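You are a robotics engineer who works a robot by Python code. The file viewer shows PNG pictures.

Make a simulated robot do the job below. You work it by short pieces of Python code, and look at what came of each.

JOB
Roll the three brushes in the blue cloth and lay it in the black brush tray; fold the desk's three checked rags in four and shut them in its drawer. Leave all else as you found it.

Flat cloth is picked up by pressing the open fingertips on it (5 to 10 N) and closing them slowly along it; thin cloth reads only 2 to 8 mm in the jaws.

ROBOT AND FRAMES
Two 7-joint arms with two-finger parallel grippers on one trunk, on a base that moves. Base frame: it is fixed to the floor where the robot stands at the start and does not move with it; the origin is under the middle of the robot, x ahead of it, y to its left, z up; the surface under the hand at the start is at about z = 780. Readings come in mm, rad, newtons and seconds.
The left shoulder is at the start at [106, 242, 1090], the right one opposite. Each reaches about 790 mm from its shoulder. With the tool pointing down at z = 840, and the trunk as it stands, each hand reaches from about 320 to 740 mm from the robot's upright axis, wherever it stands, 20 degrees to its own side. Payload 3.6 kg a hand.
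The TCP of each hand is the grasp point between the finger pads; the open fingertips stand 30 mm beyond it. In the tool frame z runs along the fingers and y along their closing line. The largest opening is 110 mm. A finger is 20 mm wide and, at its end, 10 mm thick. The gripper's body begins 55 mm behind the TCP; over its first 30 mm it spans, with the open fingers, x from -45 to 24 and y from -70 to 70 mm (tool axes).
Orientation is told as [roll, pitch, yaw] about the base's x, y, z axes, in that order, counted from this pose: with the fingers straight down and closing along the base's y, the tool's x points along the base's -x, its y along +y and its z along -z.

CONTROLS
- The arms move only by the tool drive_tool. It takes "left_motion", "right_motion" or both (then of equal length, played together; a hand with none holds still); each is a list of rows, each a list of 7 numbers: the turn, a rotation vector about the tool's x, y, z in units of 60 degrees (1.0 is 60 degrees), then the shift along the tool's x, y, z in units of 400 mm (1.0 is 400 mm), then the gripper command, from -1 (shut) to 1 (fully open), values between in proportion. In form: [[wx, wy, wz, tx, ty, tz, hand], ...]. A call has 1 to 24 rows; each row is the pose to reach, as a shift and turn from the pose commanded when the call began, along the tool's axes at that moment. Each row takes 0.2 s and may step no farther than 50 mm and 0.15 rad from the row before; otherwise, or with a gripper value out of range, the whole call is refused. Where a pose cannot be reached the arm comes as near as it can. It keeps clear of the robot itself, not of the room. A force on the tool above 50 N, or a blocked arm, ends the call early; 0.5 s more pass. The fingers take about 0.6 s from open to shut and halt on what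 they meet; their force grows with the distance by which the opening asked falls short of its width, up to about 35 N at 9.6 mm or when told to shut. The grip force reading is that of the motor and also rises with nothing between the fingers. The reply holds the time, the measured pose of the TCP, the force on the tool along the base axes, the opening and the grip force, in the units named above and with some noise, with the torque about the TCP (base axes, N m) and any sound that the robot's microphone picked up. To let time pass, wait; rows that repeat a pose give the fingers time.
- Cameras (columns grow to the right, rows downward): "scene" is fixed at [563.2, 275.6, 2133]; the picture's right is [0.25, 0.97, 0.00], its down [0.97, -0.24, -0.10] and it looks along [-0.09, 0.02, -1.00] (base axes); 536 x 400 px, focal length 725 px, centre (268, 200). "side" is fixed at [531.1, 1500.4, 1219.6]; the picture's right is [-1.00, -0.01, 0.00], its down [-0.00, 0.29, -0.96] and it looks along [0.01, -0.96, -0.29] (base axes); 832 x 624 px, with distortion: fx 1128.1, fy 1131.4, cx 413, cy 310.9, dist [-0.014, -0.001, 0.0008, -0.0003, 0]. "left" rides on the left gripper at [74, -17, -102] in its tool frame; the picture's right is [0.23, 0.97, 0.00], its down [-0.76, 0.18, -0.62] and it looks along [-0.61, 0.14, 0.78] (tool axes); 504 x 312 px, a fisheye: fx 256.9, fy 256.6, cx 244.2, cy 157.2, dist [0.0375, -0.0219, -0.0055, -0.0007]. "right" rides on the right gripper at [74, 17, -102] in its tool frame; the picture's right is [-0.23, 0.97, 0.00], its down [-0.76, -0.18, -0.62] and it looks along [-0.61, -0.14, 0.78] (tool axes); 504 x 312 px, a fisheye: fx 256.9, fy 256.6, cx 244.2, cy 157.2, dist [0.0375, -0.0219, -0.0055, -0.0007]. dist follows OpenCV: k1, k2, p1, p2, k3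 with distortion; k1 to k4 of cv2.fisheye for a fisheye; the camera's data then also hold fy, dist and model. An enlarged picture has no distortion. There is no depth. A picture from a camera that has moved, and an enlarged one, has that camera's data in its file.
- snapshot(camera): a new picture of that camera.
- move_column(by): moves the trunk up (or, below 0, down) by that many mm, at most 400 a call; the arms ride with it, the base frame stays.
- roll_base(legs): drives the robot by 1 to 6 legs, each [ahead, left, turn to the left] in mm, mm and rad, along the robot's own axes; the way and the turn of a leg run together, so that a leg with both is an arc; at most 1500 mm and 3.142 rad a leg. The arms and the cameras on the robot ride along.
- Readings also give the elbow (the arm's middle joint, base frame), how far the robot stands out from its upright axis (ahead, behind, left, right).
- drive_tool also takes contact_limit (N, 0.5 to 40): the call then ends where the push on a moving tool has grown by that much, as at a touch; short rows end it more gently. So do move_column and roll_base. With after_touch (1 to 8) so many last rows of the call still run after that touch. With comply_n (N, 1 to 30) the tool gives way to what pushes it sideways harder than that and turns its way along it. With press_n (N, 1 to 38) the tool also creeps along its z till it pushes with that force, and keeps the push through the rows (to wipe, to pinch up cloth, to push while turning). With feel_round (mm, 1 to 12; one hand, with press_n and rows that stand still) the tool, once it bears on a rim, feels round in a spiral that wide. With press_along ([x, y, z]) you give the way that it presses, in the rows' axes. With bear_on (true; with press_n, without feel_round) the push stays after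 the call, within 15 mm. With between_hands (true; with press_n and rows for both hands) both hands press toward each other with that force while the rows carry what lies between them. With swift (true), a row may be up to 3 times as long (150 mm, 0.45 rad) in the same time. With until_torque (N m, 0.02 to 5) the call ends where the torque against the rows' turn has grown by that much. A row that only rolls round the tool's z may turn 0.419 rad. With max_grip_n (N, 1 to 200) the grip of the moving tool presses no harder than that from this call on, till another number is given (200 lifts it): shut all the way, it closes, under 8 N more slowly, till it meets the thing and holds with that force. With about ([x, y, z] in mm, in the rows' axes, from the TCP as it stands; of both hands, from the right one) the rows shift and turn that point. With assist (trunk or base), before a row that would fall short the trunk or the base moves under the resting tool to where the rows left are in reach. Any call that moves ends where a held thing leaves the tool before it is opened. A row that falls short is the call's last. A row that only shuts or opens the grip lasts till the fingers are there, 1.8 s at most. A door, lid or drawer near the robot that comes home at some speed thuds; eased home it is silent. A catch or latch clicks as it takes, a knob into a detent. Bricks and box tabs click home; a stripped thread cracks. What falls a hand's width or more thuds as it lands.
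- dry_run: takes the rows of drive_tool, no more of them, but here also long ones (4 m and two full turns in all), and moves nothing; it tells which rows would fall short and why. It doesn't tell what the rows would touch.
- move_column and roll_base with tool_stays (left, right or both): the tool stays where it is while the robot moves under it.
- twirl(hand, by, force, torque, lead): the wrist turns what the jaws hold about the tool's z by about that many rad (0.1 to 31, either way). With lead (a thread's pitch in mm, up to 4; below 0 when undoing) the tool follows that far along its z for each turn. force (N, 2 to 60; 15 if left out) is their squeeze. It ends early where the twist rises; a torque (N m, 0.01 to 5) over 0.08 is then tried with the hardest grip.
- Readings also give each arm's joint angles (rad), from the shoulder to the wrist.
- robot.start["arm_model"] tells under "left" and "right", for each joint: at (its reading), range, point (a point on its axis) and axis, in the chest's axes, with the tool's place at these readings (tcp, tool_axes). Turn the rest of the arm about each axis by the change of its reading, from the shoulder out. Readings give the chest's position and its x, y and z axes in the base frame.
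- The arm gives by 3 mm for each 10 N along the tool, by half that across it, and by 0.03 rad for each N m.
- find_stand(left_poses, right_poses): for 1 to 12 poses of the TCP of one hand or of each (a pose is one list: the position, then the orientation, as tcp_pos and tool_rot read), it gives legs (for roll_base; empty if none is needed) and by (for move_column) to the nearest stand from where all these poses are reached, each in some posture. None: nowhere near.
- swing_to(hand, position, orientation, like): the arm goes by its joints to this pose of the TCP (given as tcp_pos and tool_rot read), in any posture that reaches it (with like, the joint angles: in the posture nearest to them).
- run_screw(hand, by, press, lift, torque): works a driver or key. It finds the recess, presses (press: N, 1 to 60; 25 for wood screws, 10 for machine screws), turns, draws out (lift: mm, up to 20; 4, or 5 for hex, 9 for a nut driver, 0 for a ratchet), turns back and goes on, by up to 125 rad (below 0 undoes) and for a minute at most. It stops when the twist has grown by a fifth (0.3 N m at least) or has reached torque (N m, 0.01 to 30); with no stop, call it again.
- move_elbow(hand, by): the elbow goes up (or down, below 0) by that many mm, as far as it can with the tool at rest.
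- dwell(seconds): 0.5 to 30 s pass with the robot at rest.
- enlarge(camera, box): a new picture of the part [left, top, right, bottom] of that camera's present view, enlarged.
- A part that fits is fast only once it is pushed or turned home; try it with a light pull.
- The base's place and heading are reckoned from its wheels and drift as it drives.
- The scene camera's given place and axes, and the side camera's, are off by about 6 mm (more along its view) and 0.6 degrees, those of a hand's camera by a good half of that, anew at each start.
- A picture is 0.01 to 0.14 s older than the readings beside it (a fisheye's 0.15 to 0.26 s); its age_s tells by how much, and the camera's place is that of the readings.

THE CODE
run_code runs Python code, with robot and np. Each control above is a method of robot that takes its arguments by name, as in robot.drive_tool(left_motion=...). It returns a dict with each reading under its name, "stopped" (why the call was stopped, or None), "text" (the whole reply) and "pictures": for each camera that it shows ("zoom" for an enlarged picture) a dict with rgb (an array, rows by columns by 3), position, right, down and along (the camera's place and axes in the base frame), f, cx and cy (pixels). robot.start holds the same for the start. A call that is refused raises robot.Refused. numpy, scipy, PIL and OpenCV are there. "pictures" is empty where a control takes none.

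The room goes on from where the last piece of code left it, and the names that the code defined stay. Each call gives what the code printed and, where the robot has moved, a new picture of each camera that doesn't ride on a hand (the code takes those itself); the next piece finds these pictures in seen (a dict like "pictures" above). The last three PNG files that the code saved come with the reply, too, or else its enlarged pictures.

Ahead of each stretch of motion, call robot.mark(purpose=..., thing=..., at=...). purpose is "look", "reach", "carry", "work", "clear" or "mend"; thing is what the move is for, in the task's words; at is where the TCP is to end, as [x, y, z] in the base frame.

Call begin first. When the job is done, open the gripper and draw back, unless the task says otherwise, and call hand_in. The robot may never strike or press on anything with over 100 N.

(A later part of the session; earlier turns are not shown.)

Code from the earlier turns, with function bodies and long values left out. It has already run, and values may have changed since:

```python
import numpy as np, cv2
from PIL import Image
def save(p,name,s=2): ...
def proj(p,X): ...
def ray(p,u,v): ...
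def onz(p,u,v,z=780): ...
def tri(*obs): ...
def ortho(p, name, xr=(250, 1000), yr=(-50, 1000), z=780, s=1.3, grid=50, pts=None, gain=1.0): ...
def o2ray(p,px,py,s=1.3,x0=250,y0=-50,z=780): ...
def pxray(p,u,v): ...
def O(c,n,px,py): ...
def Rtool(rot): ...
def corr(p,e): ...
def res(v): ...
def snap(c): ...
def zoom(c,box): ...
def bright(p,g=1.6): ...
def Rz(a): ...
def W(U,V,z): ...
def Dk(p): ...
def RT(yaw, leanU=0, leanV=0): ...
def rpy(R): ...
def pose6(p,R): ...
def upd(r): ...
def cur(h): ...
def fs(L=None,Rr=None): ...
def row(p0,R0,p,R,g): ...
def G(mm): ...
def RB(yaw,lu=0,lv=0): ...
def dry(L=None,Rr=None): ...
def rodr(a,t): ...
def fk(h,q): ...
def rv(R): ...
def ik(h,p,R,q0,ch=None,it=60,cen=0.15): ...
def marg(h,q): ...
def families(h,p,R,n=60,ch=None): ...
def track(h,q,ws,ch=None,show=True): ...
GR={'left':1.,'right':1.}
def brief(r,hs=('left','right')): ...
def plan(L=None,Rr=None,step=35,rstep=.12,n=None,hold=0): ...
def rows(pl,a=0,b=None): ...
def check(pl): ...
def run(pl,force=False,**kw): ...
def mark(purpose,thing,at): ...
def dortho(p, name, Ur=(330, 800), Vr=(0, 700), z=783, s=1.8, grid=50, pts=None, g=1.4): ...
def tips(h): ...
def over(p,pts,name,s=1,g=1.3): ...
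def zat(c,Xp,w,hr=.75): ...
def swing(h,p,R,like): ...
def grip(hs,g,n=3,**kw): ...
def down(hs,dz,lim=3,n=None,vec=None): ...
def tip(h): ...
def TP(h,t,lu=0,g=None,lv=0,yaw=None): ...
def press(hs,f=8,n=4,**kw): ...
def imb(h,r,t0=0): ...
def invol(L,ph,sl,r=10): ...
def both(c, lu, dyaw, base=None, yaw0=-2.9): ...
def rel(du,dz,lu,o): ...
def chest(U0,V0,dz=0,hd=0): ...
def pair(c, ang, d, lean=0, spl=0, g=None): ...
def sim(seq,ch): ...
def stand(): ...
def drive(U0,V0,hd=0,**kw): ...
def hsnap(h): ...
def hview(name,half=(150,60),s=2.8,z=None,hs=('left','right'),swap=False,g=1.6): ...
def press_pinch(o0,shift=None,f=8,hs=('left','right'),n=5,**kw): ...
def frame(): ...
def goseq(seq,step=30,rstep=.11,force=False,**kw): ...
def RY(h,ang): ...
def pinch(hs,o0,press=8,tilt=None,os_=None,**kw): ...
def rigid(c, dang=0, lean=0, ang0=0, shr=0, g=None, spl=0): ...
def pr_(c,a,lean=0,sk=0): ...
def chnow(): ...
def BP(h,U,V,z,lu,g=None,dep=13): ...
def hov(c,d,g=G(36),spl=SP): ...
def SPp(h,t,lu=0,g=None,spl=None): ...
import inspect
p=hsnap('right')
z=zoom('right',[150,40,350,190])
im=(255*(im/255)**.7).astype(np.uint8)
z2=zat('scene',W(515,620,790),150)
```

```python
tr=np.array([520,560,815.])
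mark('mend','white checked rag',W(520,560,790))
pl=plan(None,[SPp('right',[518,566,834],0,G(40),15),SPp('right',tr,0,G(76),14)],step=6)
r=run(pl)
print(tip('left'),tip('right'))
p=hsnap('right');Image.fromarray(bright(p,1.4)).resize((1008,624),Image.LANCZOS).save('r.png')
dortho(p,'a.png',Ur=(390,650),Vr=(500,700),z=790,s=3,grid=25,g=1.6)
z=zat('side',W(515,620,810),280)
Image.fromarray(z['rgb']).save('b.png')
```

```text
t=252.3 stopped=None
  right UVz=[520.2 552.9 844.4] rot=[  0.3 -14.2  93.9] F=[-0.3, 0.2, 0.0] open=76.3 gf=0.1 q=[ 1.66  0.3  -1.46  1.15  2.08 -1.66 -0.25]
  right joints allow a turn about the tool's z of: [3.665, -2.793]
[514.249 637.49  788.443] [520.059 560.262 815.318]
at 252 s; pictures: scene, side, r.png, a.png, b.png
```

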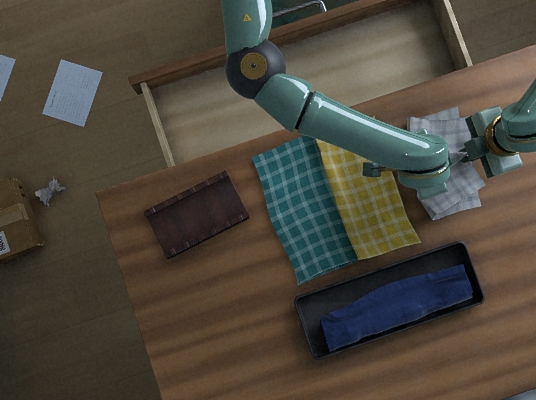

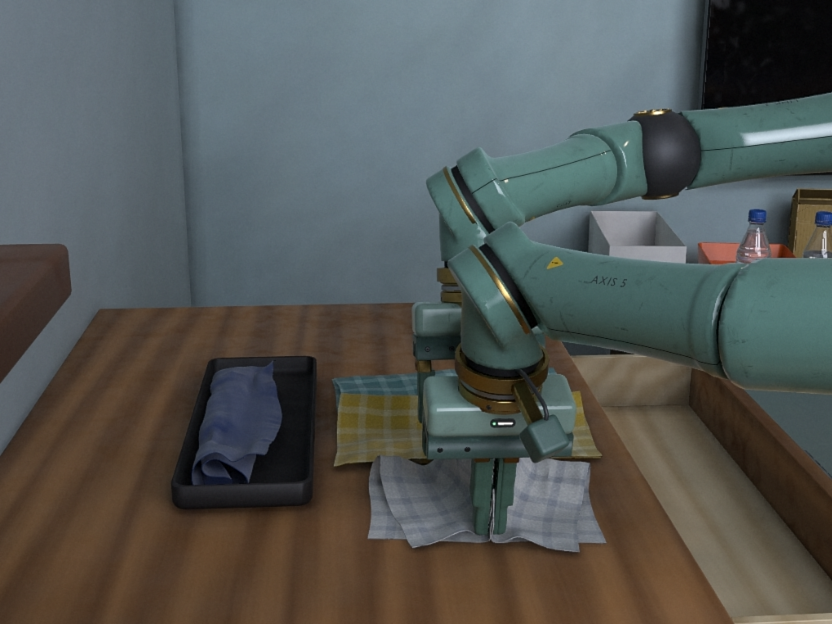

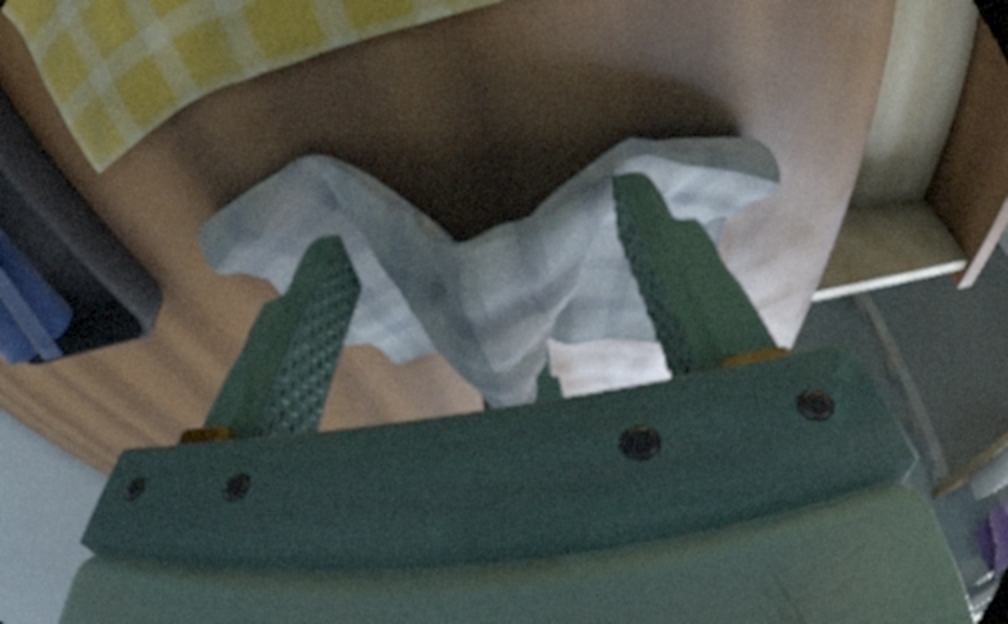

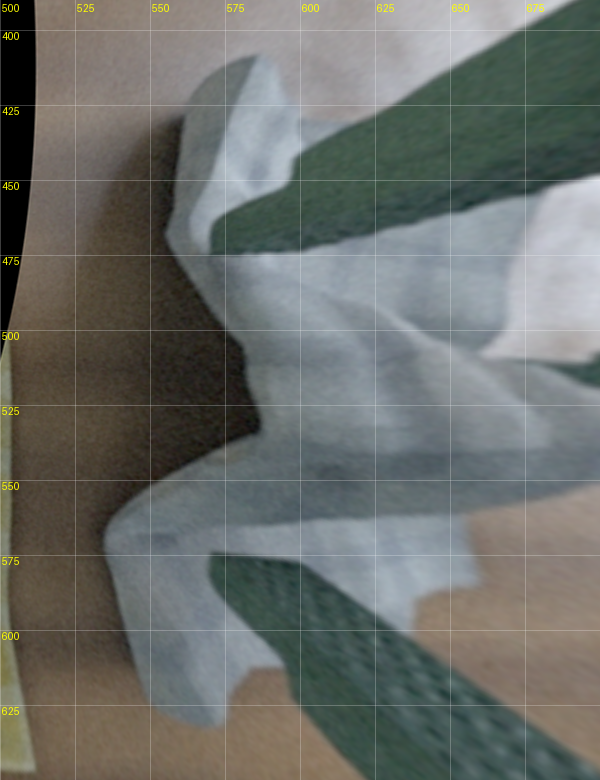

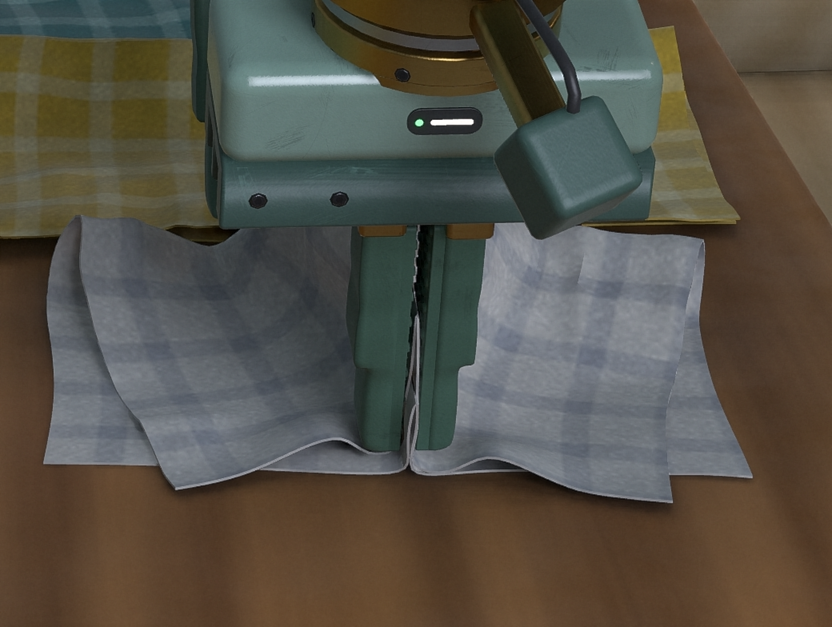

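```python
mark('mend','white checked rag',W(514,640,784))
p0,R0=cur('left')
rws=[row(p0,R0,p0+np.array([0,0,-1.5]),R0,G(14)),row(p0,R0,p0+np.array([0,0,-3]),R0,G(14))]
r=upd(robot.drive_tool(left_motion=rws));GR['left']=G(14);brief(r,['left'])
r=press(['left'],6,3)
print(tip('left'))
z=zat('side',W(515,650,810),240);Image.fromarray(z['rgb']).save('a.png')
```

```text
t=253.0 stopped=None
  left UVz=[514.2 643.5 814.4] rot=[  0.3 -12.8 -86. ] F=[0.0, -0.3, 0.2] open=14.0 gf=0.1 q=[ 1.66  0.2  -1.55  1.1   2.02 -1.55 -0.23]
  left joints allow a turn about the tool's z of: [2.793, -3.665]
t=254.0 stopped=None
  left UVz=[514.5 643.4 813.8] rot=[  0.2 -12.9 -86. ] F=[-1.2, -0.3, 7.9] open=14.0 gf=0.7 q=[ 1.65  0.2  -1.55  1.09  2.02 -1.55 -0.23]
  left_mean force: [-0.39, -0.3, 4.82]
  right_mean force: [-0.39, 0.13, -0.09]
  left joints allow a turn about the tool's z of: [2.793, -3.665]
left torque in tool axes [ 0.102  0.088 -0.023] F [-2.  -1.2 -7.7]
[514.554 636.706 784.556]
at 254 s; pictures: scene, side, a.png
```

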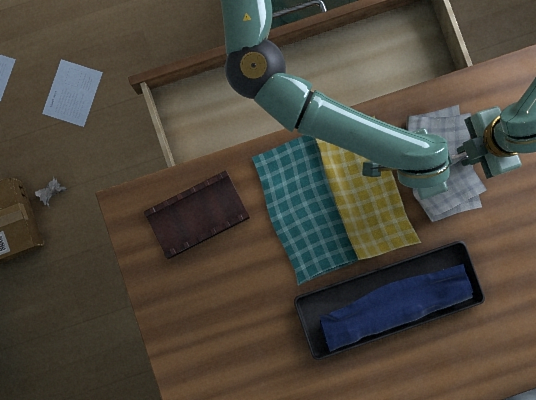

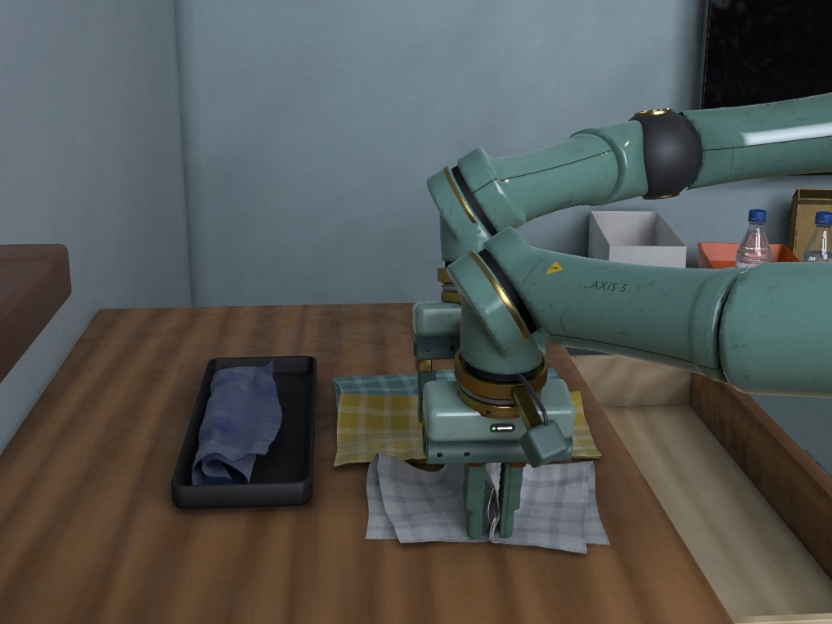

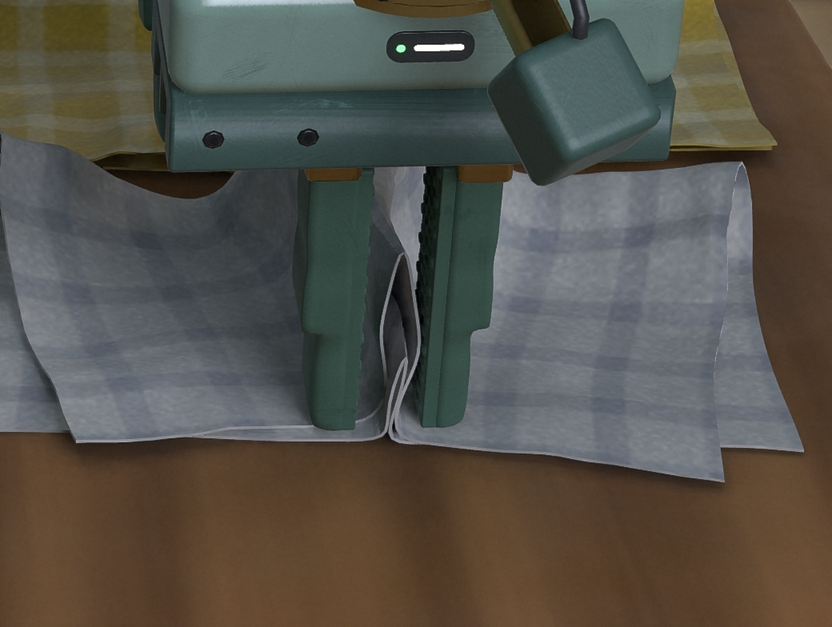

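```python
p0,R0=cur('left')
rws=[row(p0,R0,p0+W(0.7*(i+1),0,0),R0,G(o)) for i,o in enumerate((20,27,34,41))]
r=upd(robot.drive_tool(left_motion=rws,press_n=6));GR['left']=G(41);brief(r,['left'])
print('torque',(cur('left')[1].T@np.array(r['left_torque'])).round(3),(cur('left')[1].T@np.array(r['left_wrist_force'])).round(1))
z=zat('side',W(515,650,810),300);Image.fromarray(z['rgb']).save('a.png')
p=hsnap('right');Image.fromarray(bright(p,1.4)).resize((1008,624),Image.LANCZOS).save('r.png')
```

```text
t=255.0 stopped=None
  left UVz=[516.4 643.5 813.9] rot=[ -0.3 -13.  -86.2] F=[-0.9, -0.4, 5.5] open=41.0 gf=0.2 q=[ 1.65  0.19 -1.54  1.06  2.04 -1.56 -0.25]
  left joints allow a turn about the tool's z of: [2.793, -3.665]
torque [ 0.13   0.069 -0.041] [-1.6 -1.  -5.3]
at 255 s; pictures: scene, side, a.png, r.png
```

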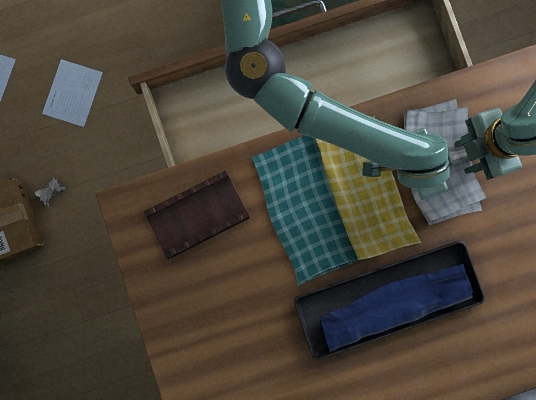

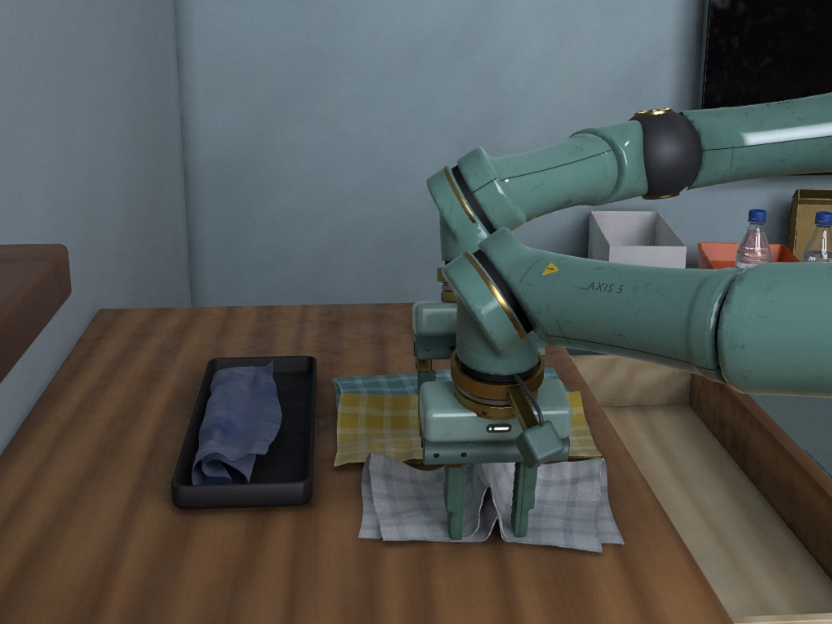

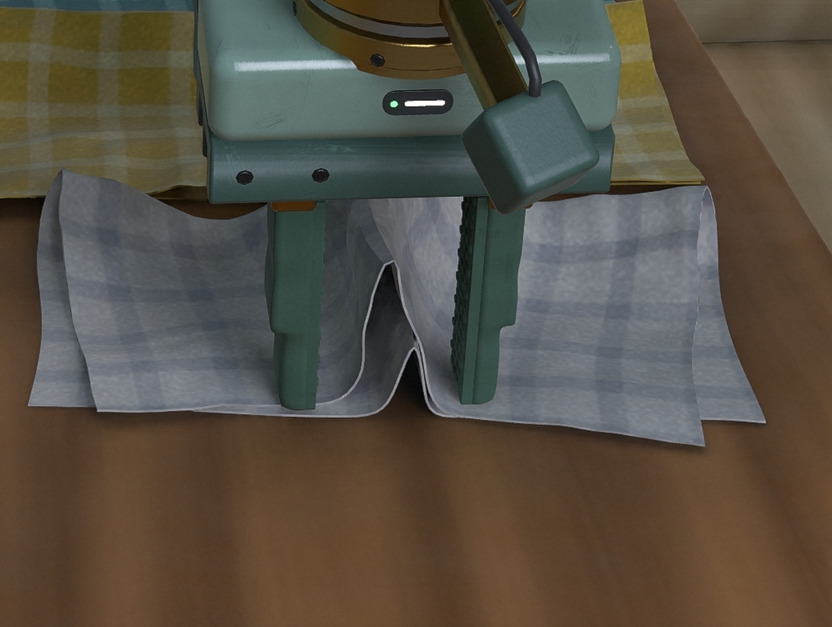

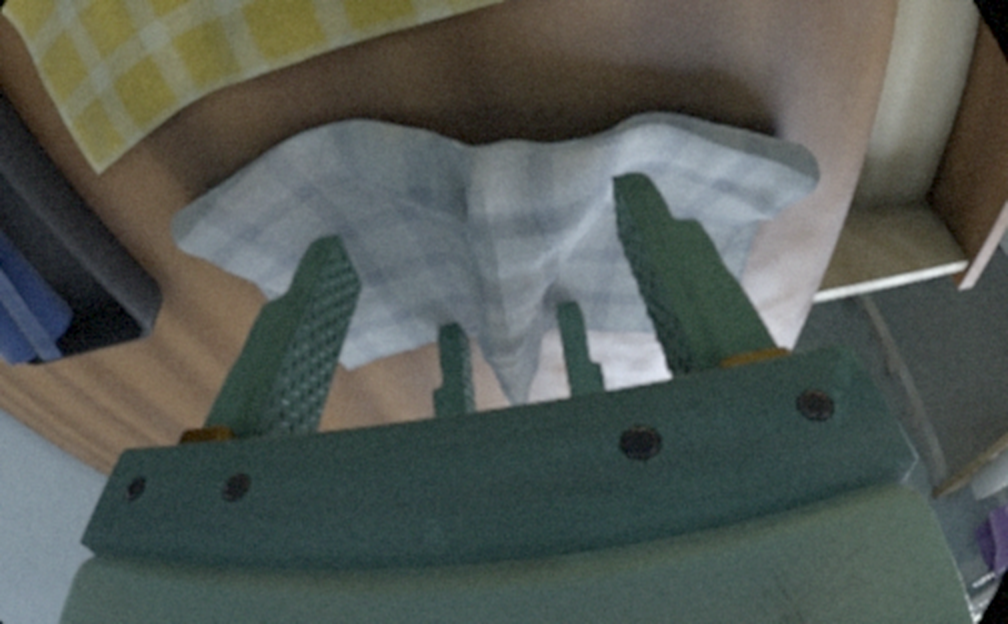

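```python
dortho(p,'a.png',Ur=(390,650),Vr=(500,700),z=788,s=3,grid=25,g=1.6,pts=[Dk(x) for x in tips('right')])
z2=zat('scene',W(515,600,790),170)
dortho(z2,'b.png',Ur=(390,650),Vr=(500,700),z=785,s=3,grid=25,g=1.3)
z=zoom('right',[120,20,380,200]);Image.fromarray(bright(z,1.6)).save('c.png')
```

```text
at 255 s; pictures: a.png, b.png, c.png
```

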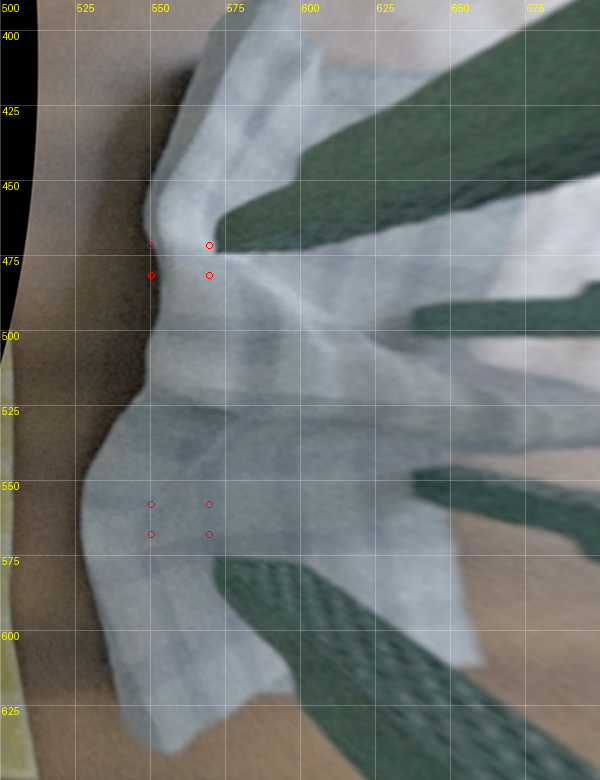

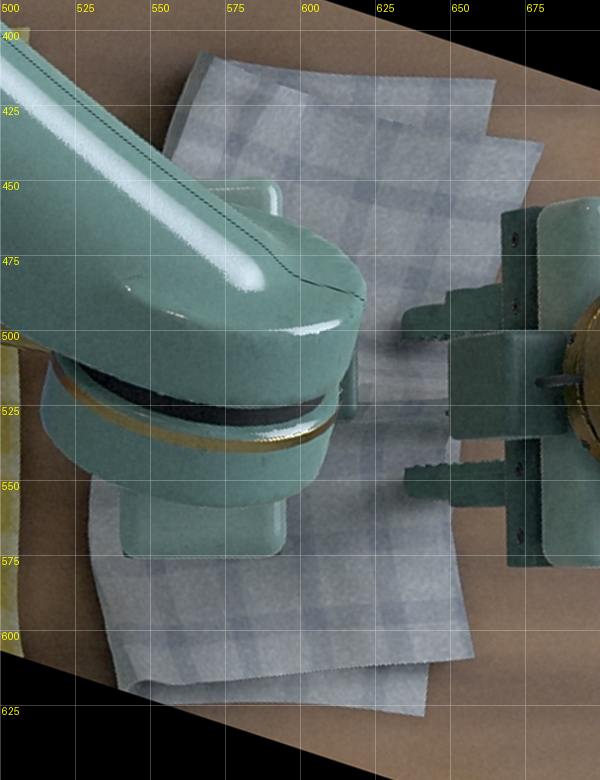

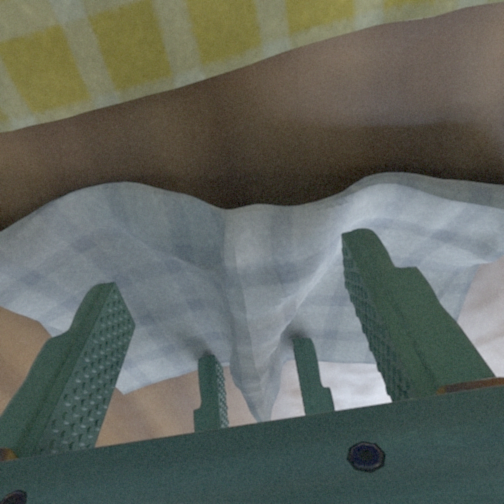

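```python
def HP(h,t,ang=0,spl=13,lu=0,g=None): return pair(t,ang,0,lu,spl,g)[h]
mark('mend','white checked rag',W(516,546,784))
seq=[dict(left=HP('left',[517,638,791],-2,13,0,G(52)),right=HP('right',[517,550,803],-4,8,0,G(60))),
     dict(left=HP('left',[518,640,795],-5,13,0,G(58)),right=HP('right',[516,546,786.5],-6,4,0,G(54)))]
r=goseq(seq,step=9,rstep=.06)
print(tip('left'),tip('right'))
p=hsnap('right');Image.fromarray(bright(p,1.4)).resize((1008,624),Image.LANCZOS).save('r.png')
dortho(p,'a.png',Ur=(390,650),Vr=(500,700),z=785,s=3,grid=25,g=1.6,pts=[Dk(x) for x in tips('right')])
z=zat('side',W(515,650,810),300);Image.fromarray(z['rgb']).save('b.png')
```

```text
rows 6
t=256.6 stopped=None
  left UVz=[519.4 646.5 820.9] rot=[  0.2 -12.9 -90.8] F=[-0.1, -0.3, 0.0] open=57.6 gf=0.1 q=[ 1.66  0.19 -1.52  1.05  2.05 -1.6  -0.33]
  right UVz=[515.7 543.5 816. ] rot=[-0.3 -4.1 88. ] F=[-0.4, -0.3, -0.3] open=54.4 gf=0.1 q=[ 1.68  0.26 -1.57  1.14  2.   -1.7  -0.07]
  left joints allow a turn about the tool's z of: [2.793, -3.665]
  right joints allow a turn about the tool's z of: [3.491, -2.967]
[518.942 639.791 791.656] [516.027 545.587 786.076]
at 257 s; pictures: scene, side, r.png, a.png, b.png
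```

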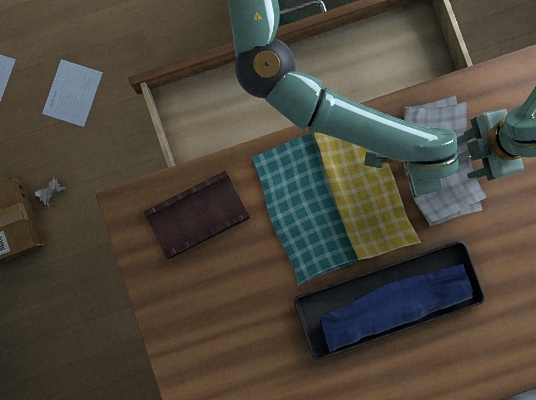

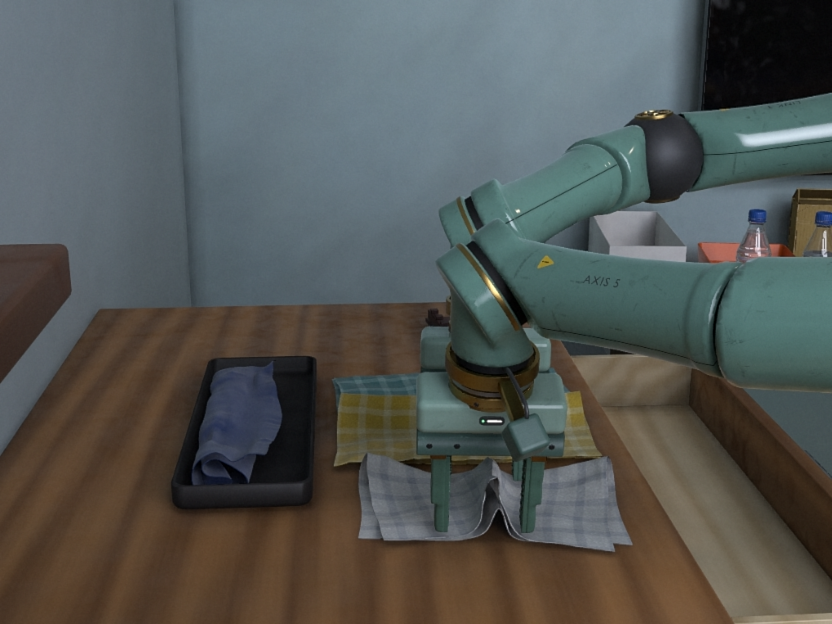

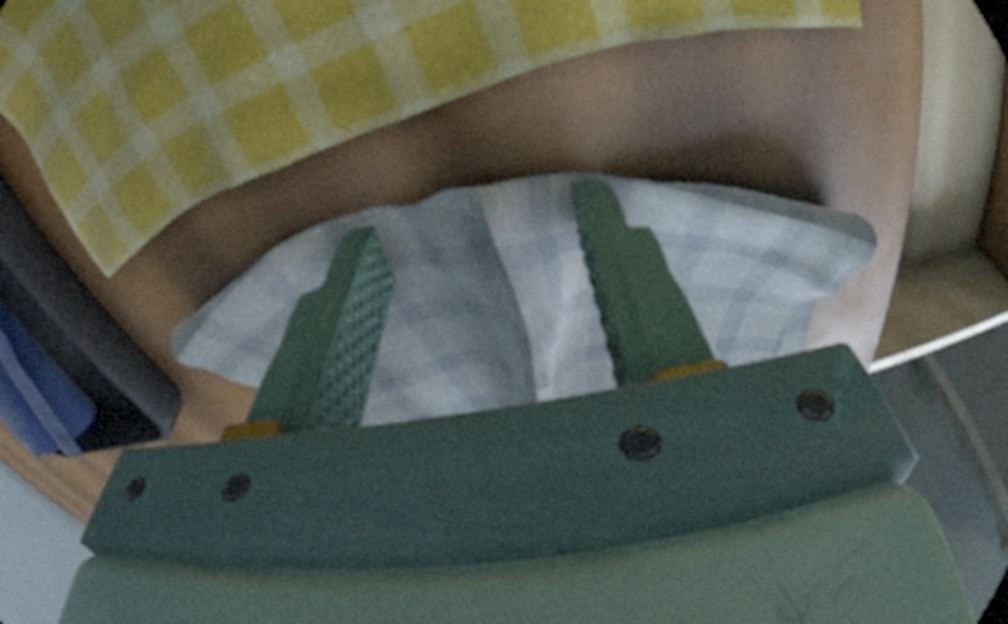

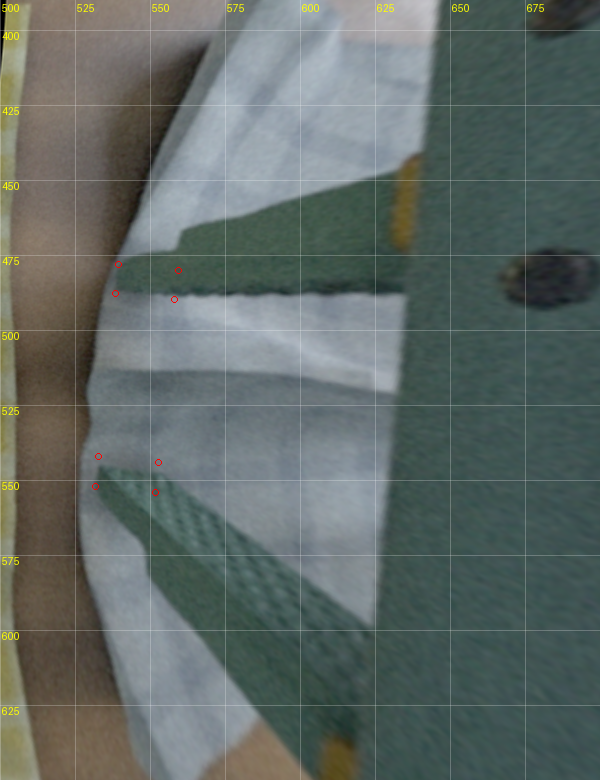

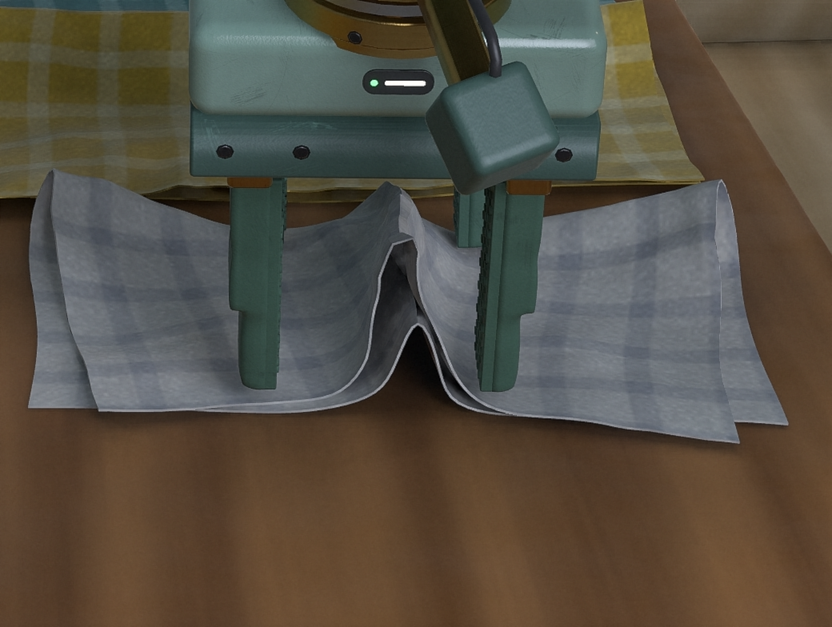

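```python
r=press_pinch(54,shift={'right':(0,-1.5,-2.5)},f=6,hs=('right',),n=3)
print(tip('left'),tip('right'))
p=hsnap('right');Image.fromarray(bright(p,1.4)).resize((1008,624),Image.LANCZOS).save('r.png')
z=zoom('right',[160,40,320,170]);Image.fromarray(bright(z,1.6)).save('a.png')
z=zat('side',W(515,650,810),300);Image.fromarray(z['rgb']).save('b.png')
```

```text
t=257.6 stopped=None
  right UVz=[515.5 543.1 812.3] rot=[-0.2 -4.2 88. ] F=[1.0, 1.5, 7.4] open=54.0 gf=0.1 q=[ 1.67  0.26 -1.57  1.13  2.   -1.69 -0.08]
  left_mean force: [-0.08, -0.39, -0.16]
  right_mean force: [0.28, 1.2, 6.18]
  right joints allow a turn about the tool's z of: [3.491, -2.967]
tilt {'right': -0.00782261123618042}
t=265.4 stopped=None
  right UVz=[515.9 543.1 812.7] rot=[ 0.2 -4.1 88. ] F=[0.2, 0.7, 6.0] open=2.5 gf=35.3 q=[ 1.66  0.25 -1.56  1.12  2.01 -1.7  -0.08]
  left_mean force: [0.0, -0.39, -0.01]
  right_mean force: [-0.42, -0.17, 5.95]
  right joints allow a turn about the tool's z of: [3.491, -2.967]
[519.076 640.083 792.056] [516.061 545.193 782.776]
at 265 s; pictures: scene, side, r.png, a.png, b.png
```

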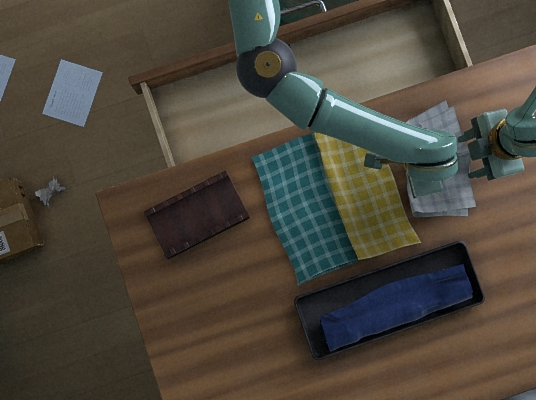

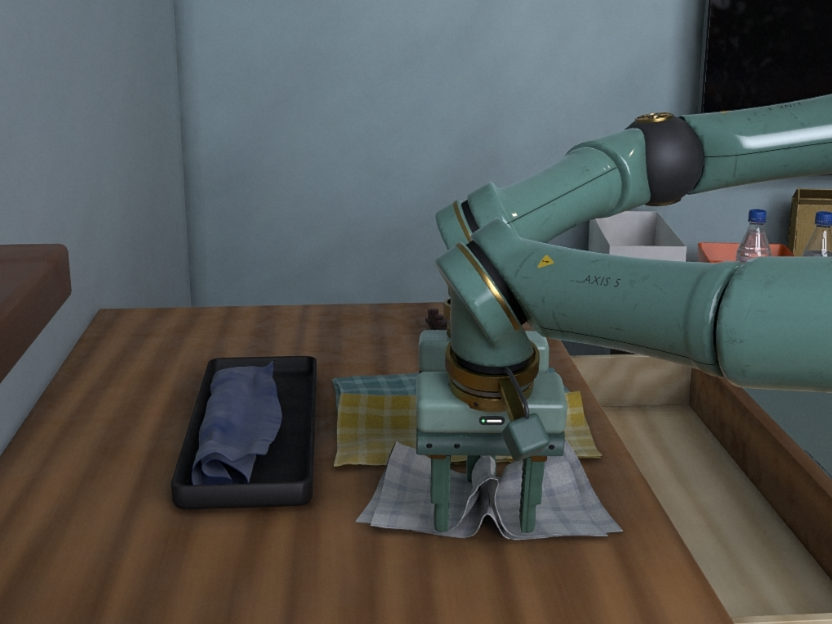

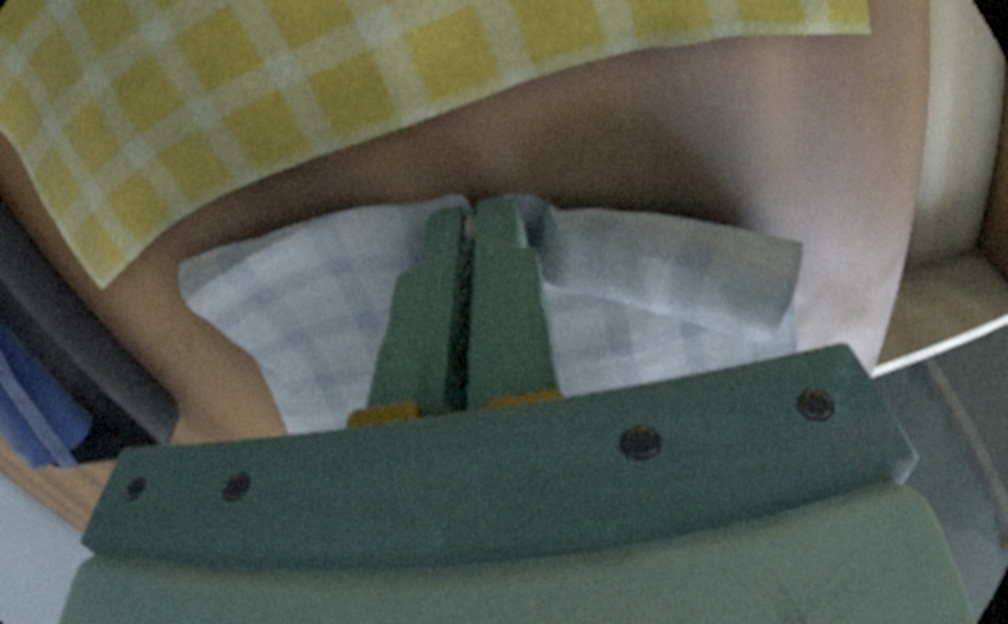

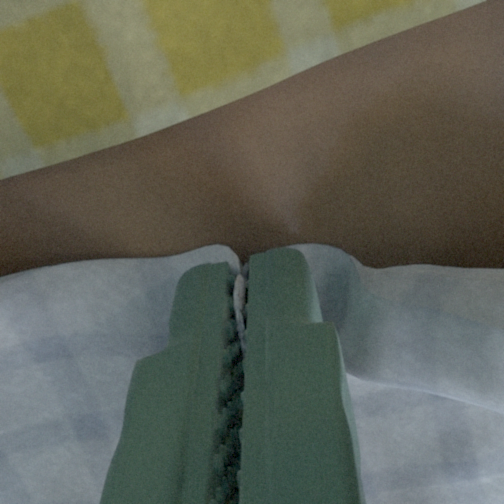

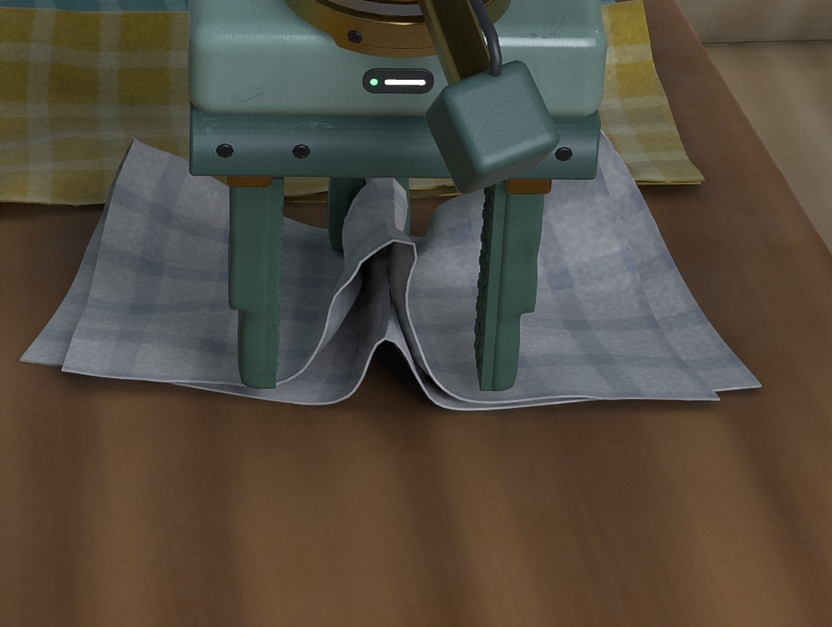

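```python
mark('work','white checked rag',W(517,556,858))
seq=[dict(left=HP('left',[519,640,793],-5,14,0,G(62)),right=HP('right',[516,548,815],-6,4,0,-1)),
     dict(left=HP('left',[520,640,793],-5,18,0,G(62)),right=HP('right',[517,558,858],-6,2,0,-1))]
r=goseq(seq,step=14,rstep=.06)
print(tip('left'),tip('right'))
p=hsnap('right');Image.fromarray(bright(p,1.4)).resize((1008,624),Image.LANCZOS).save('r.png')
p=hsnap('left');Image.fromarray(bright(p,1.2)).resize((1008,624),Image.LANCZOS).save('l.png')
z=zat('side',W(515,650,820),300);Image.fromarray(z['rgb']).save('b.png')
```

```text
rows 8
t=267.4 stopped=None
  left UVz=[520.2 648.7 821.6] rot=[  0.4 -18.  -91.7] F=[0.3, -0.5, -0.1] open=60.5 gf=0.2 q=[ 1.62  0.23 -1.48  1.07  2.06 -1.55 -0.4 ]
  right UVz=[517.1 556.8 885.5] rot=[ 0.2 -2.2 87.7] F=[-0.1, -0.2, -0.6] open=2.5 gf=34.9 q=[ 1.8   0.21 -1.56  1.11  2.17 -1.87  0.03]
  left joints allow a turn about the tool's z of: [2.618, -3.84]
  right joints allow a turn about the tool's z of: [3.491, -3.316]
[519.527 639.477 793.068] [517.073 557.967 855.522]
at 267 s; pictures: scene, side, r.png, l.png, b.png
```

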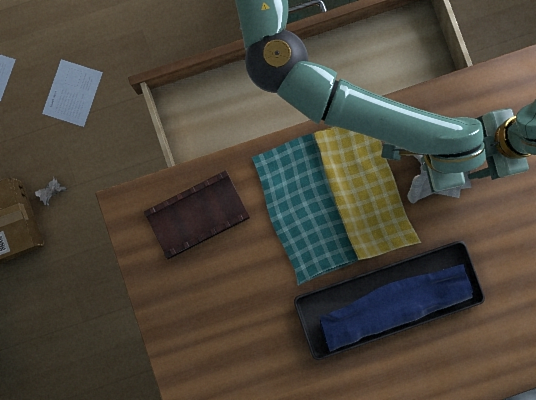

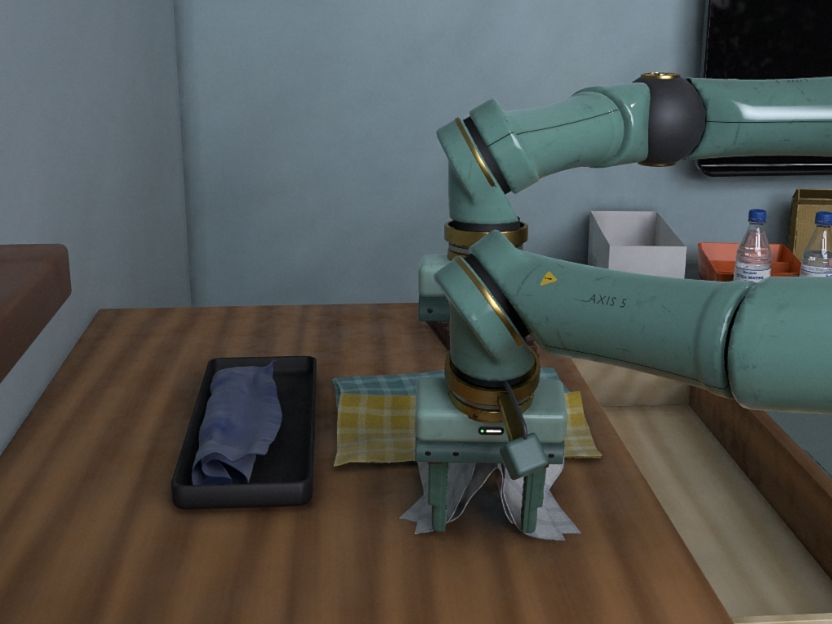

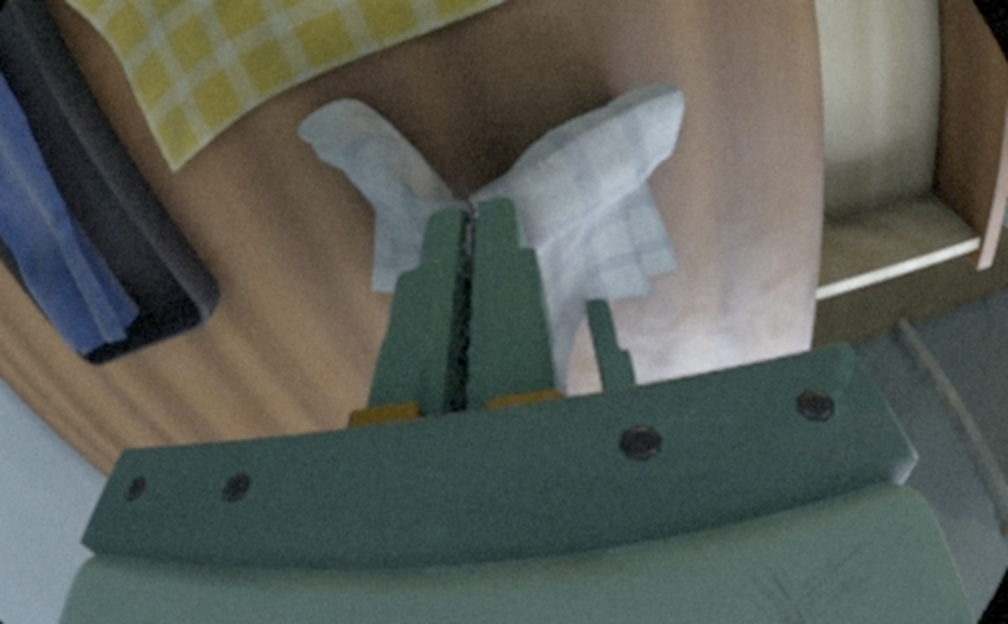

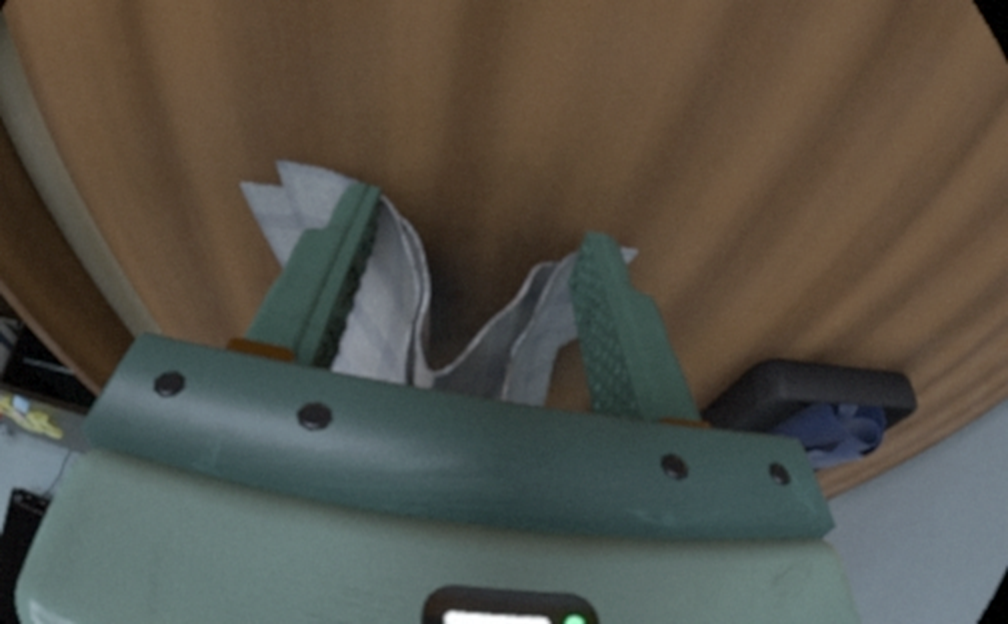

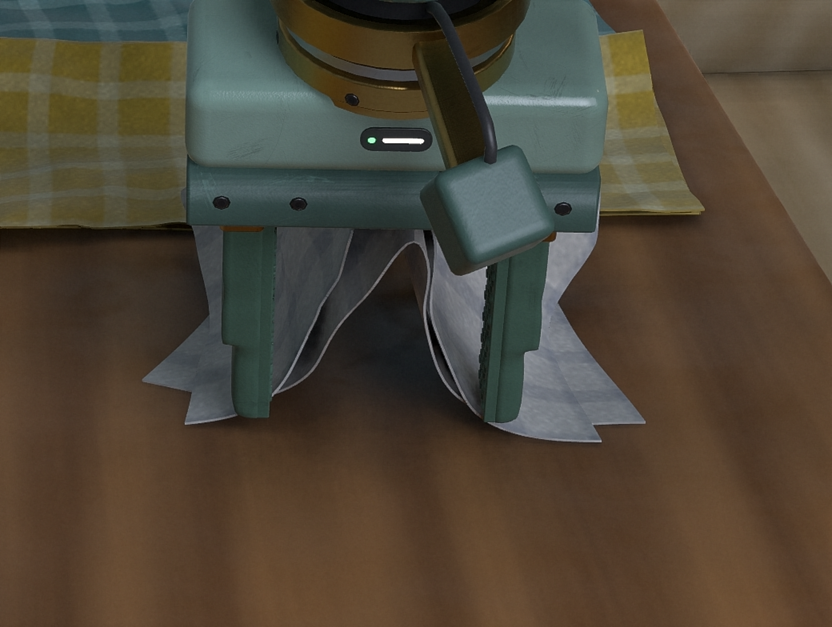

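```python
mark('work','white checked rag',W(517,560,900))
seq=[dict(left=HP('left',[518,648,848],-5,20,0,G(56)),right=HP('right',[517,560,900],-6,1,0,-1))]
r=goseq(seq,step=14,rstep=.06)
print(tip('left'),tip('right'))
p=hsnap('right');Image.fromarray(bright(p,1.4)).resize((1008,624),Image.LANCZOS).save('r.png')
p=hsnap('left');Image.fromarray(bright(p,1.2)).resize((1008,624),Image.LANCZOS).save('l.png')
z=zat('side',W(515,650,840),300);Image.fromarray(z['rgb']).save('b.png')
```

```text
rows 6
t=269.6 stopped=None
  left UVz=[519.8 658.1 876.4] rot=[ -0.1 -19.8 -91.1] F=[-0.1, -0.4, -0.3] open=57.6 gf=0.0 q=[ 1.7   0.28 -1.44  1.13  2.17 -1.65 -0.34]
  right UVz=[517.1 560.3 929.6] rot=[ 0.2 -0.6 87.7] F=[-0.3, 0.4, -0.5] open=2.5 gf=35.6 q=[ 1.89  0.18 -1.56  1.08  2.27 -1.98  0.09]
  left joints allow a turn about the tool's z of: [2.793, -3.665]
  right joints allow a turn about the tool's z of: [3.316, -3.491]
[518.816 647.942 848.178] [517.055 560.664 899.602]
at 270 s; pictures: scene, side, r.png, l.png, b.png
```

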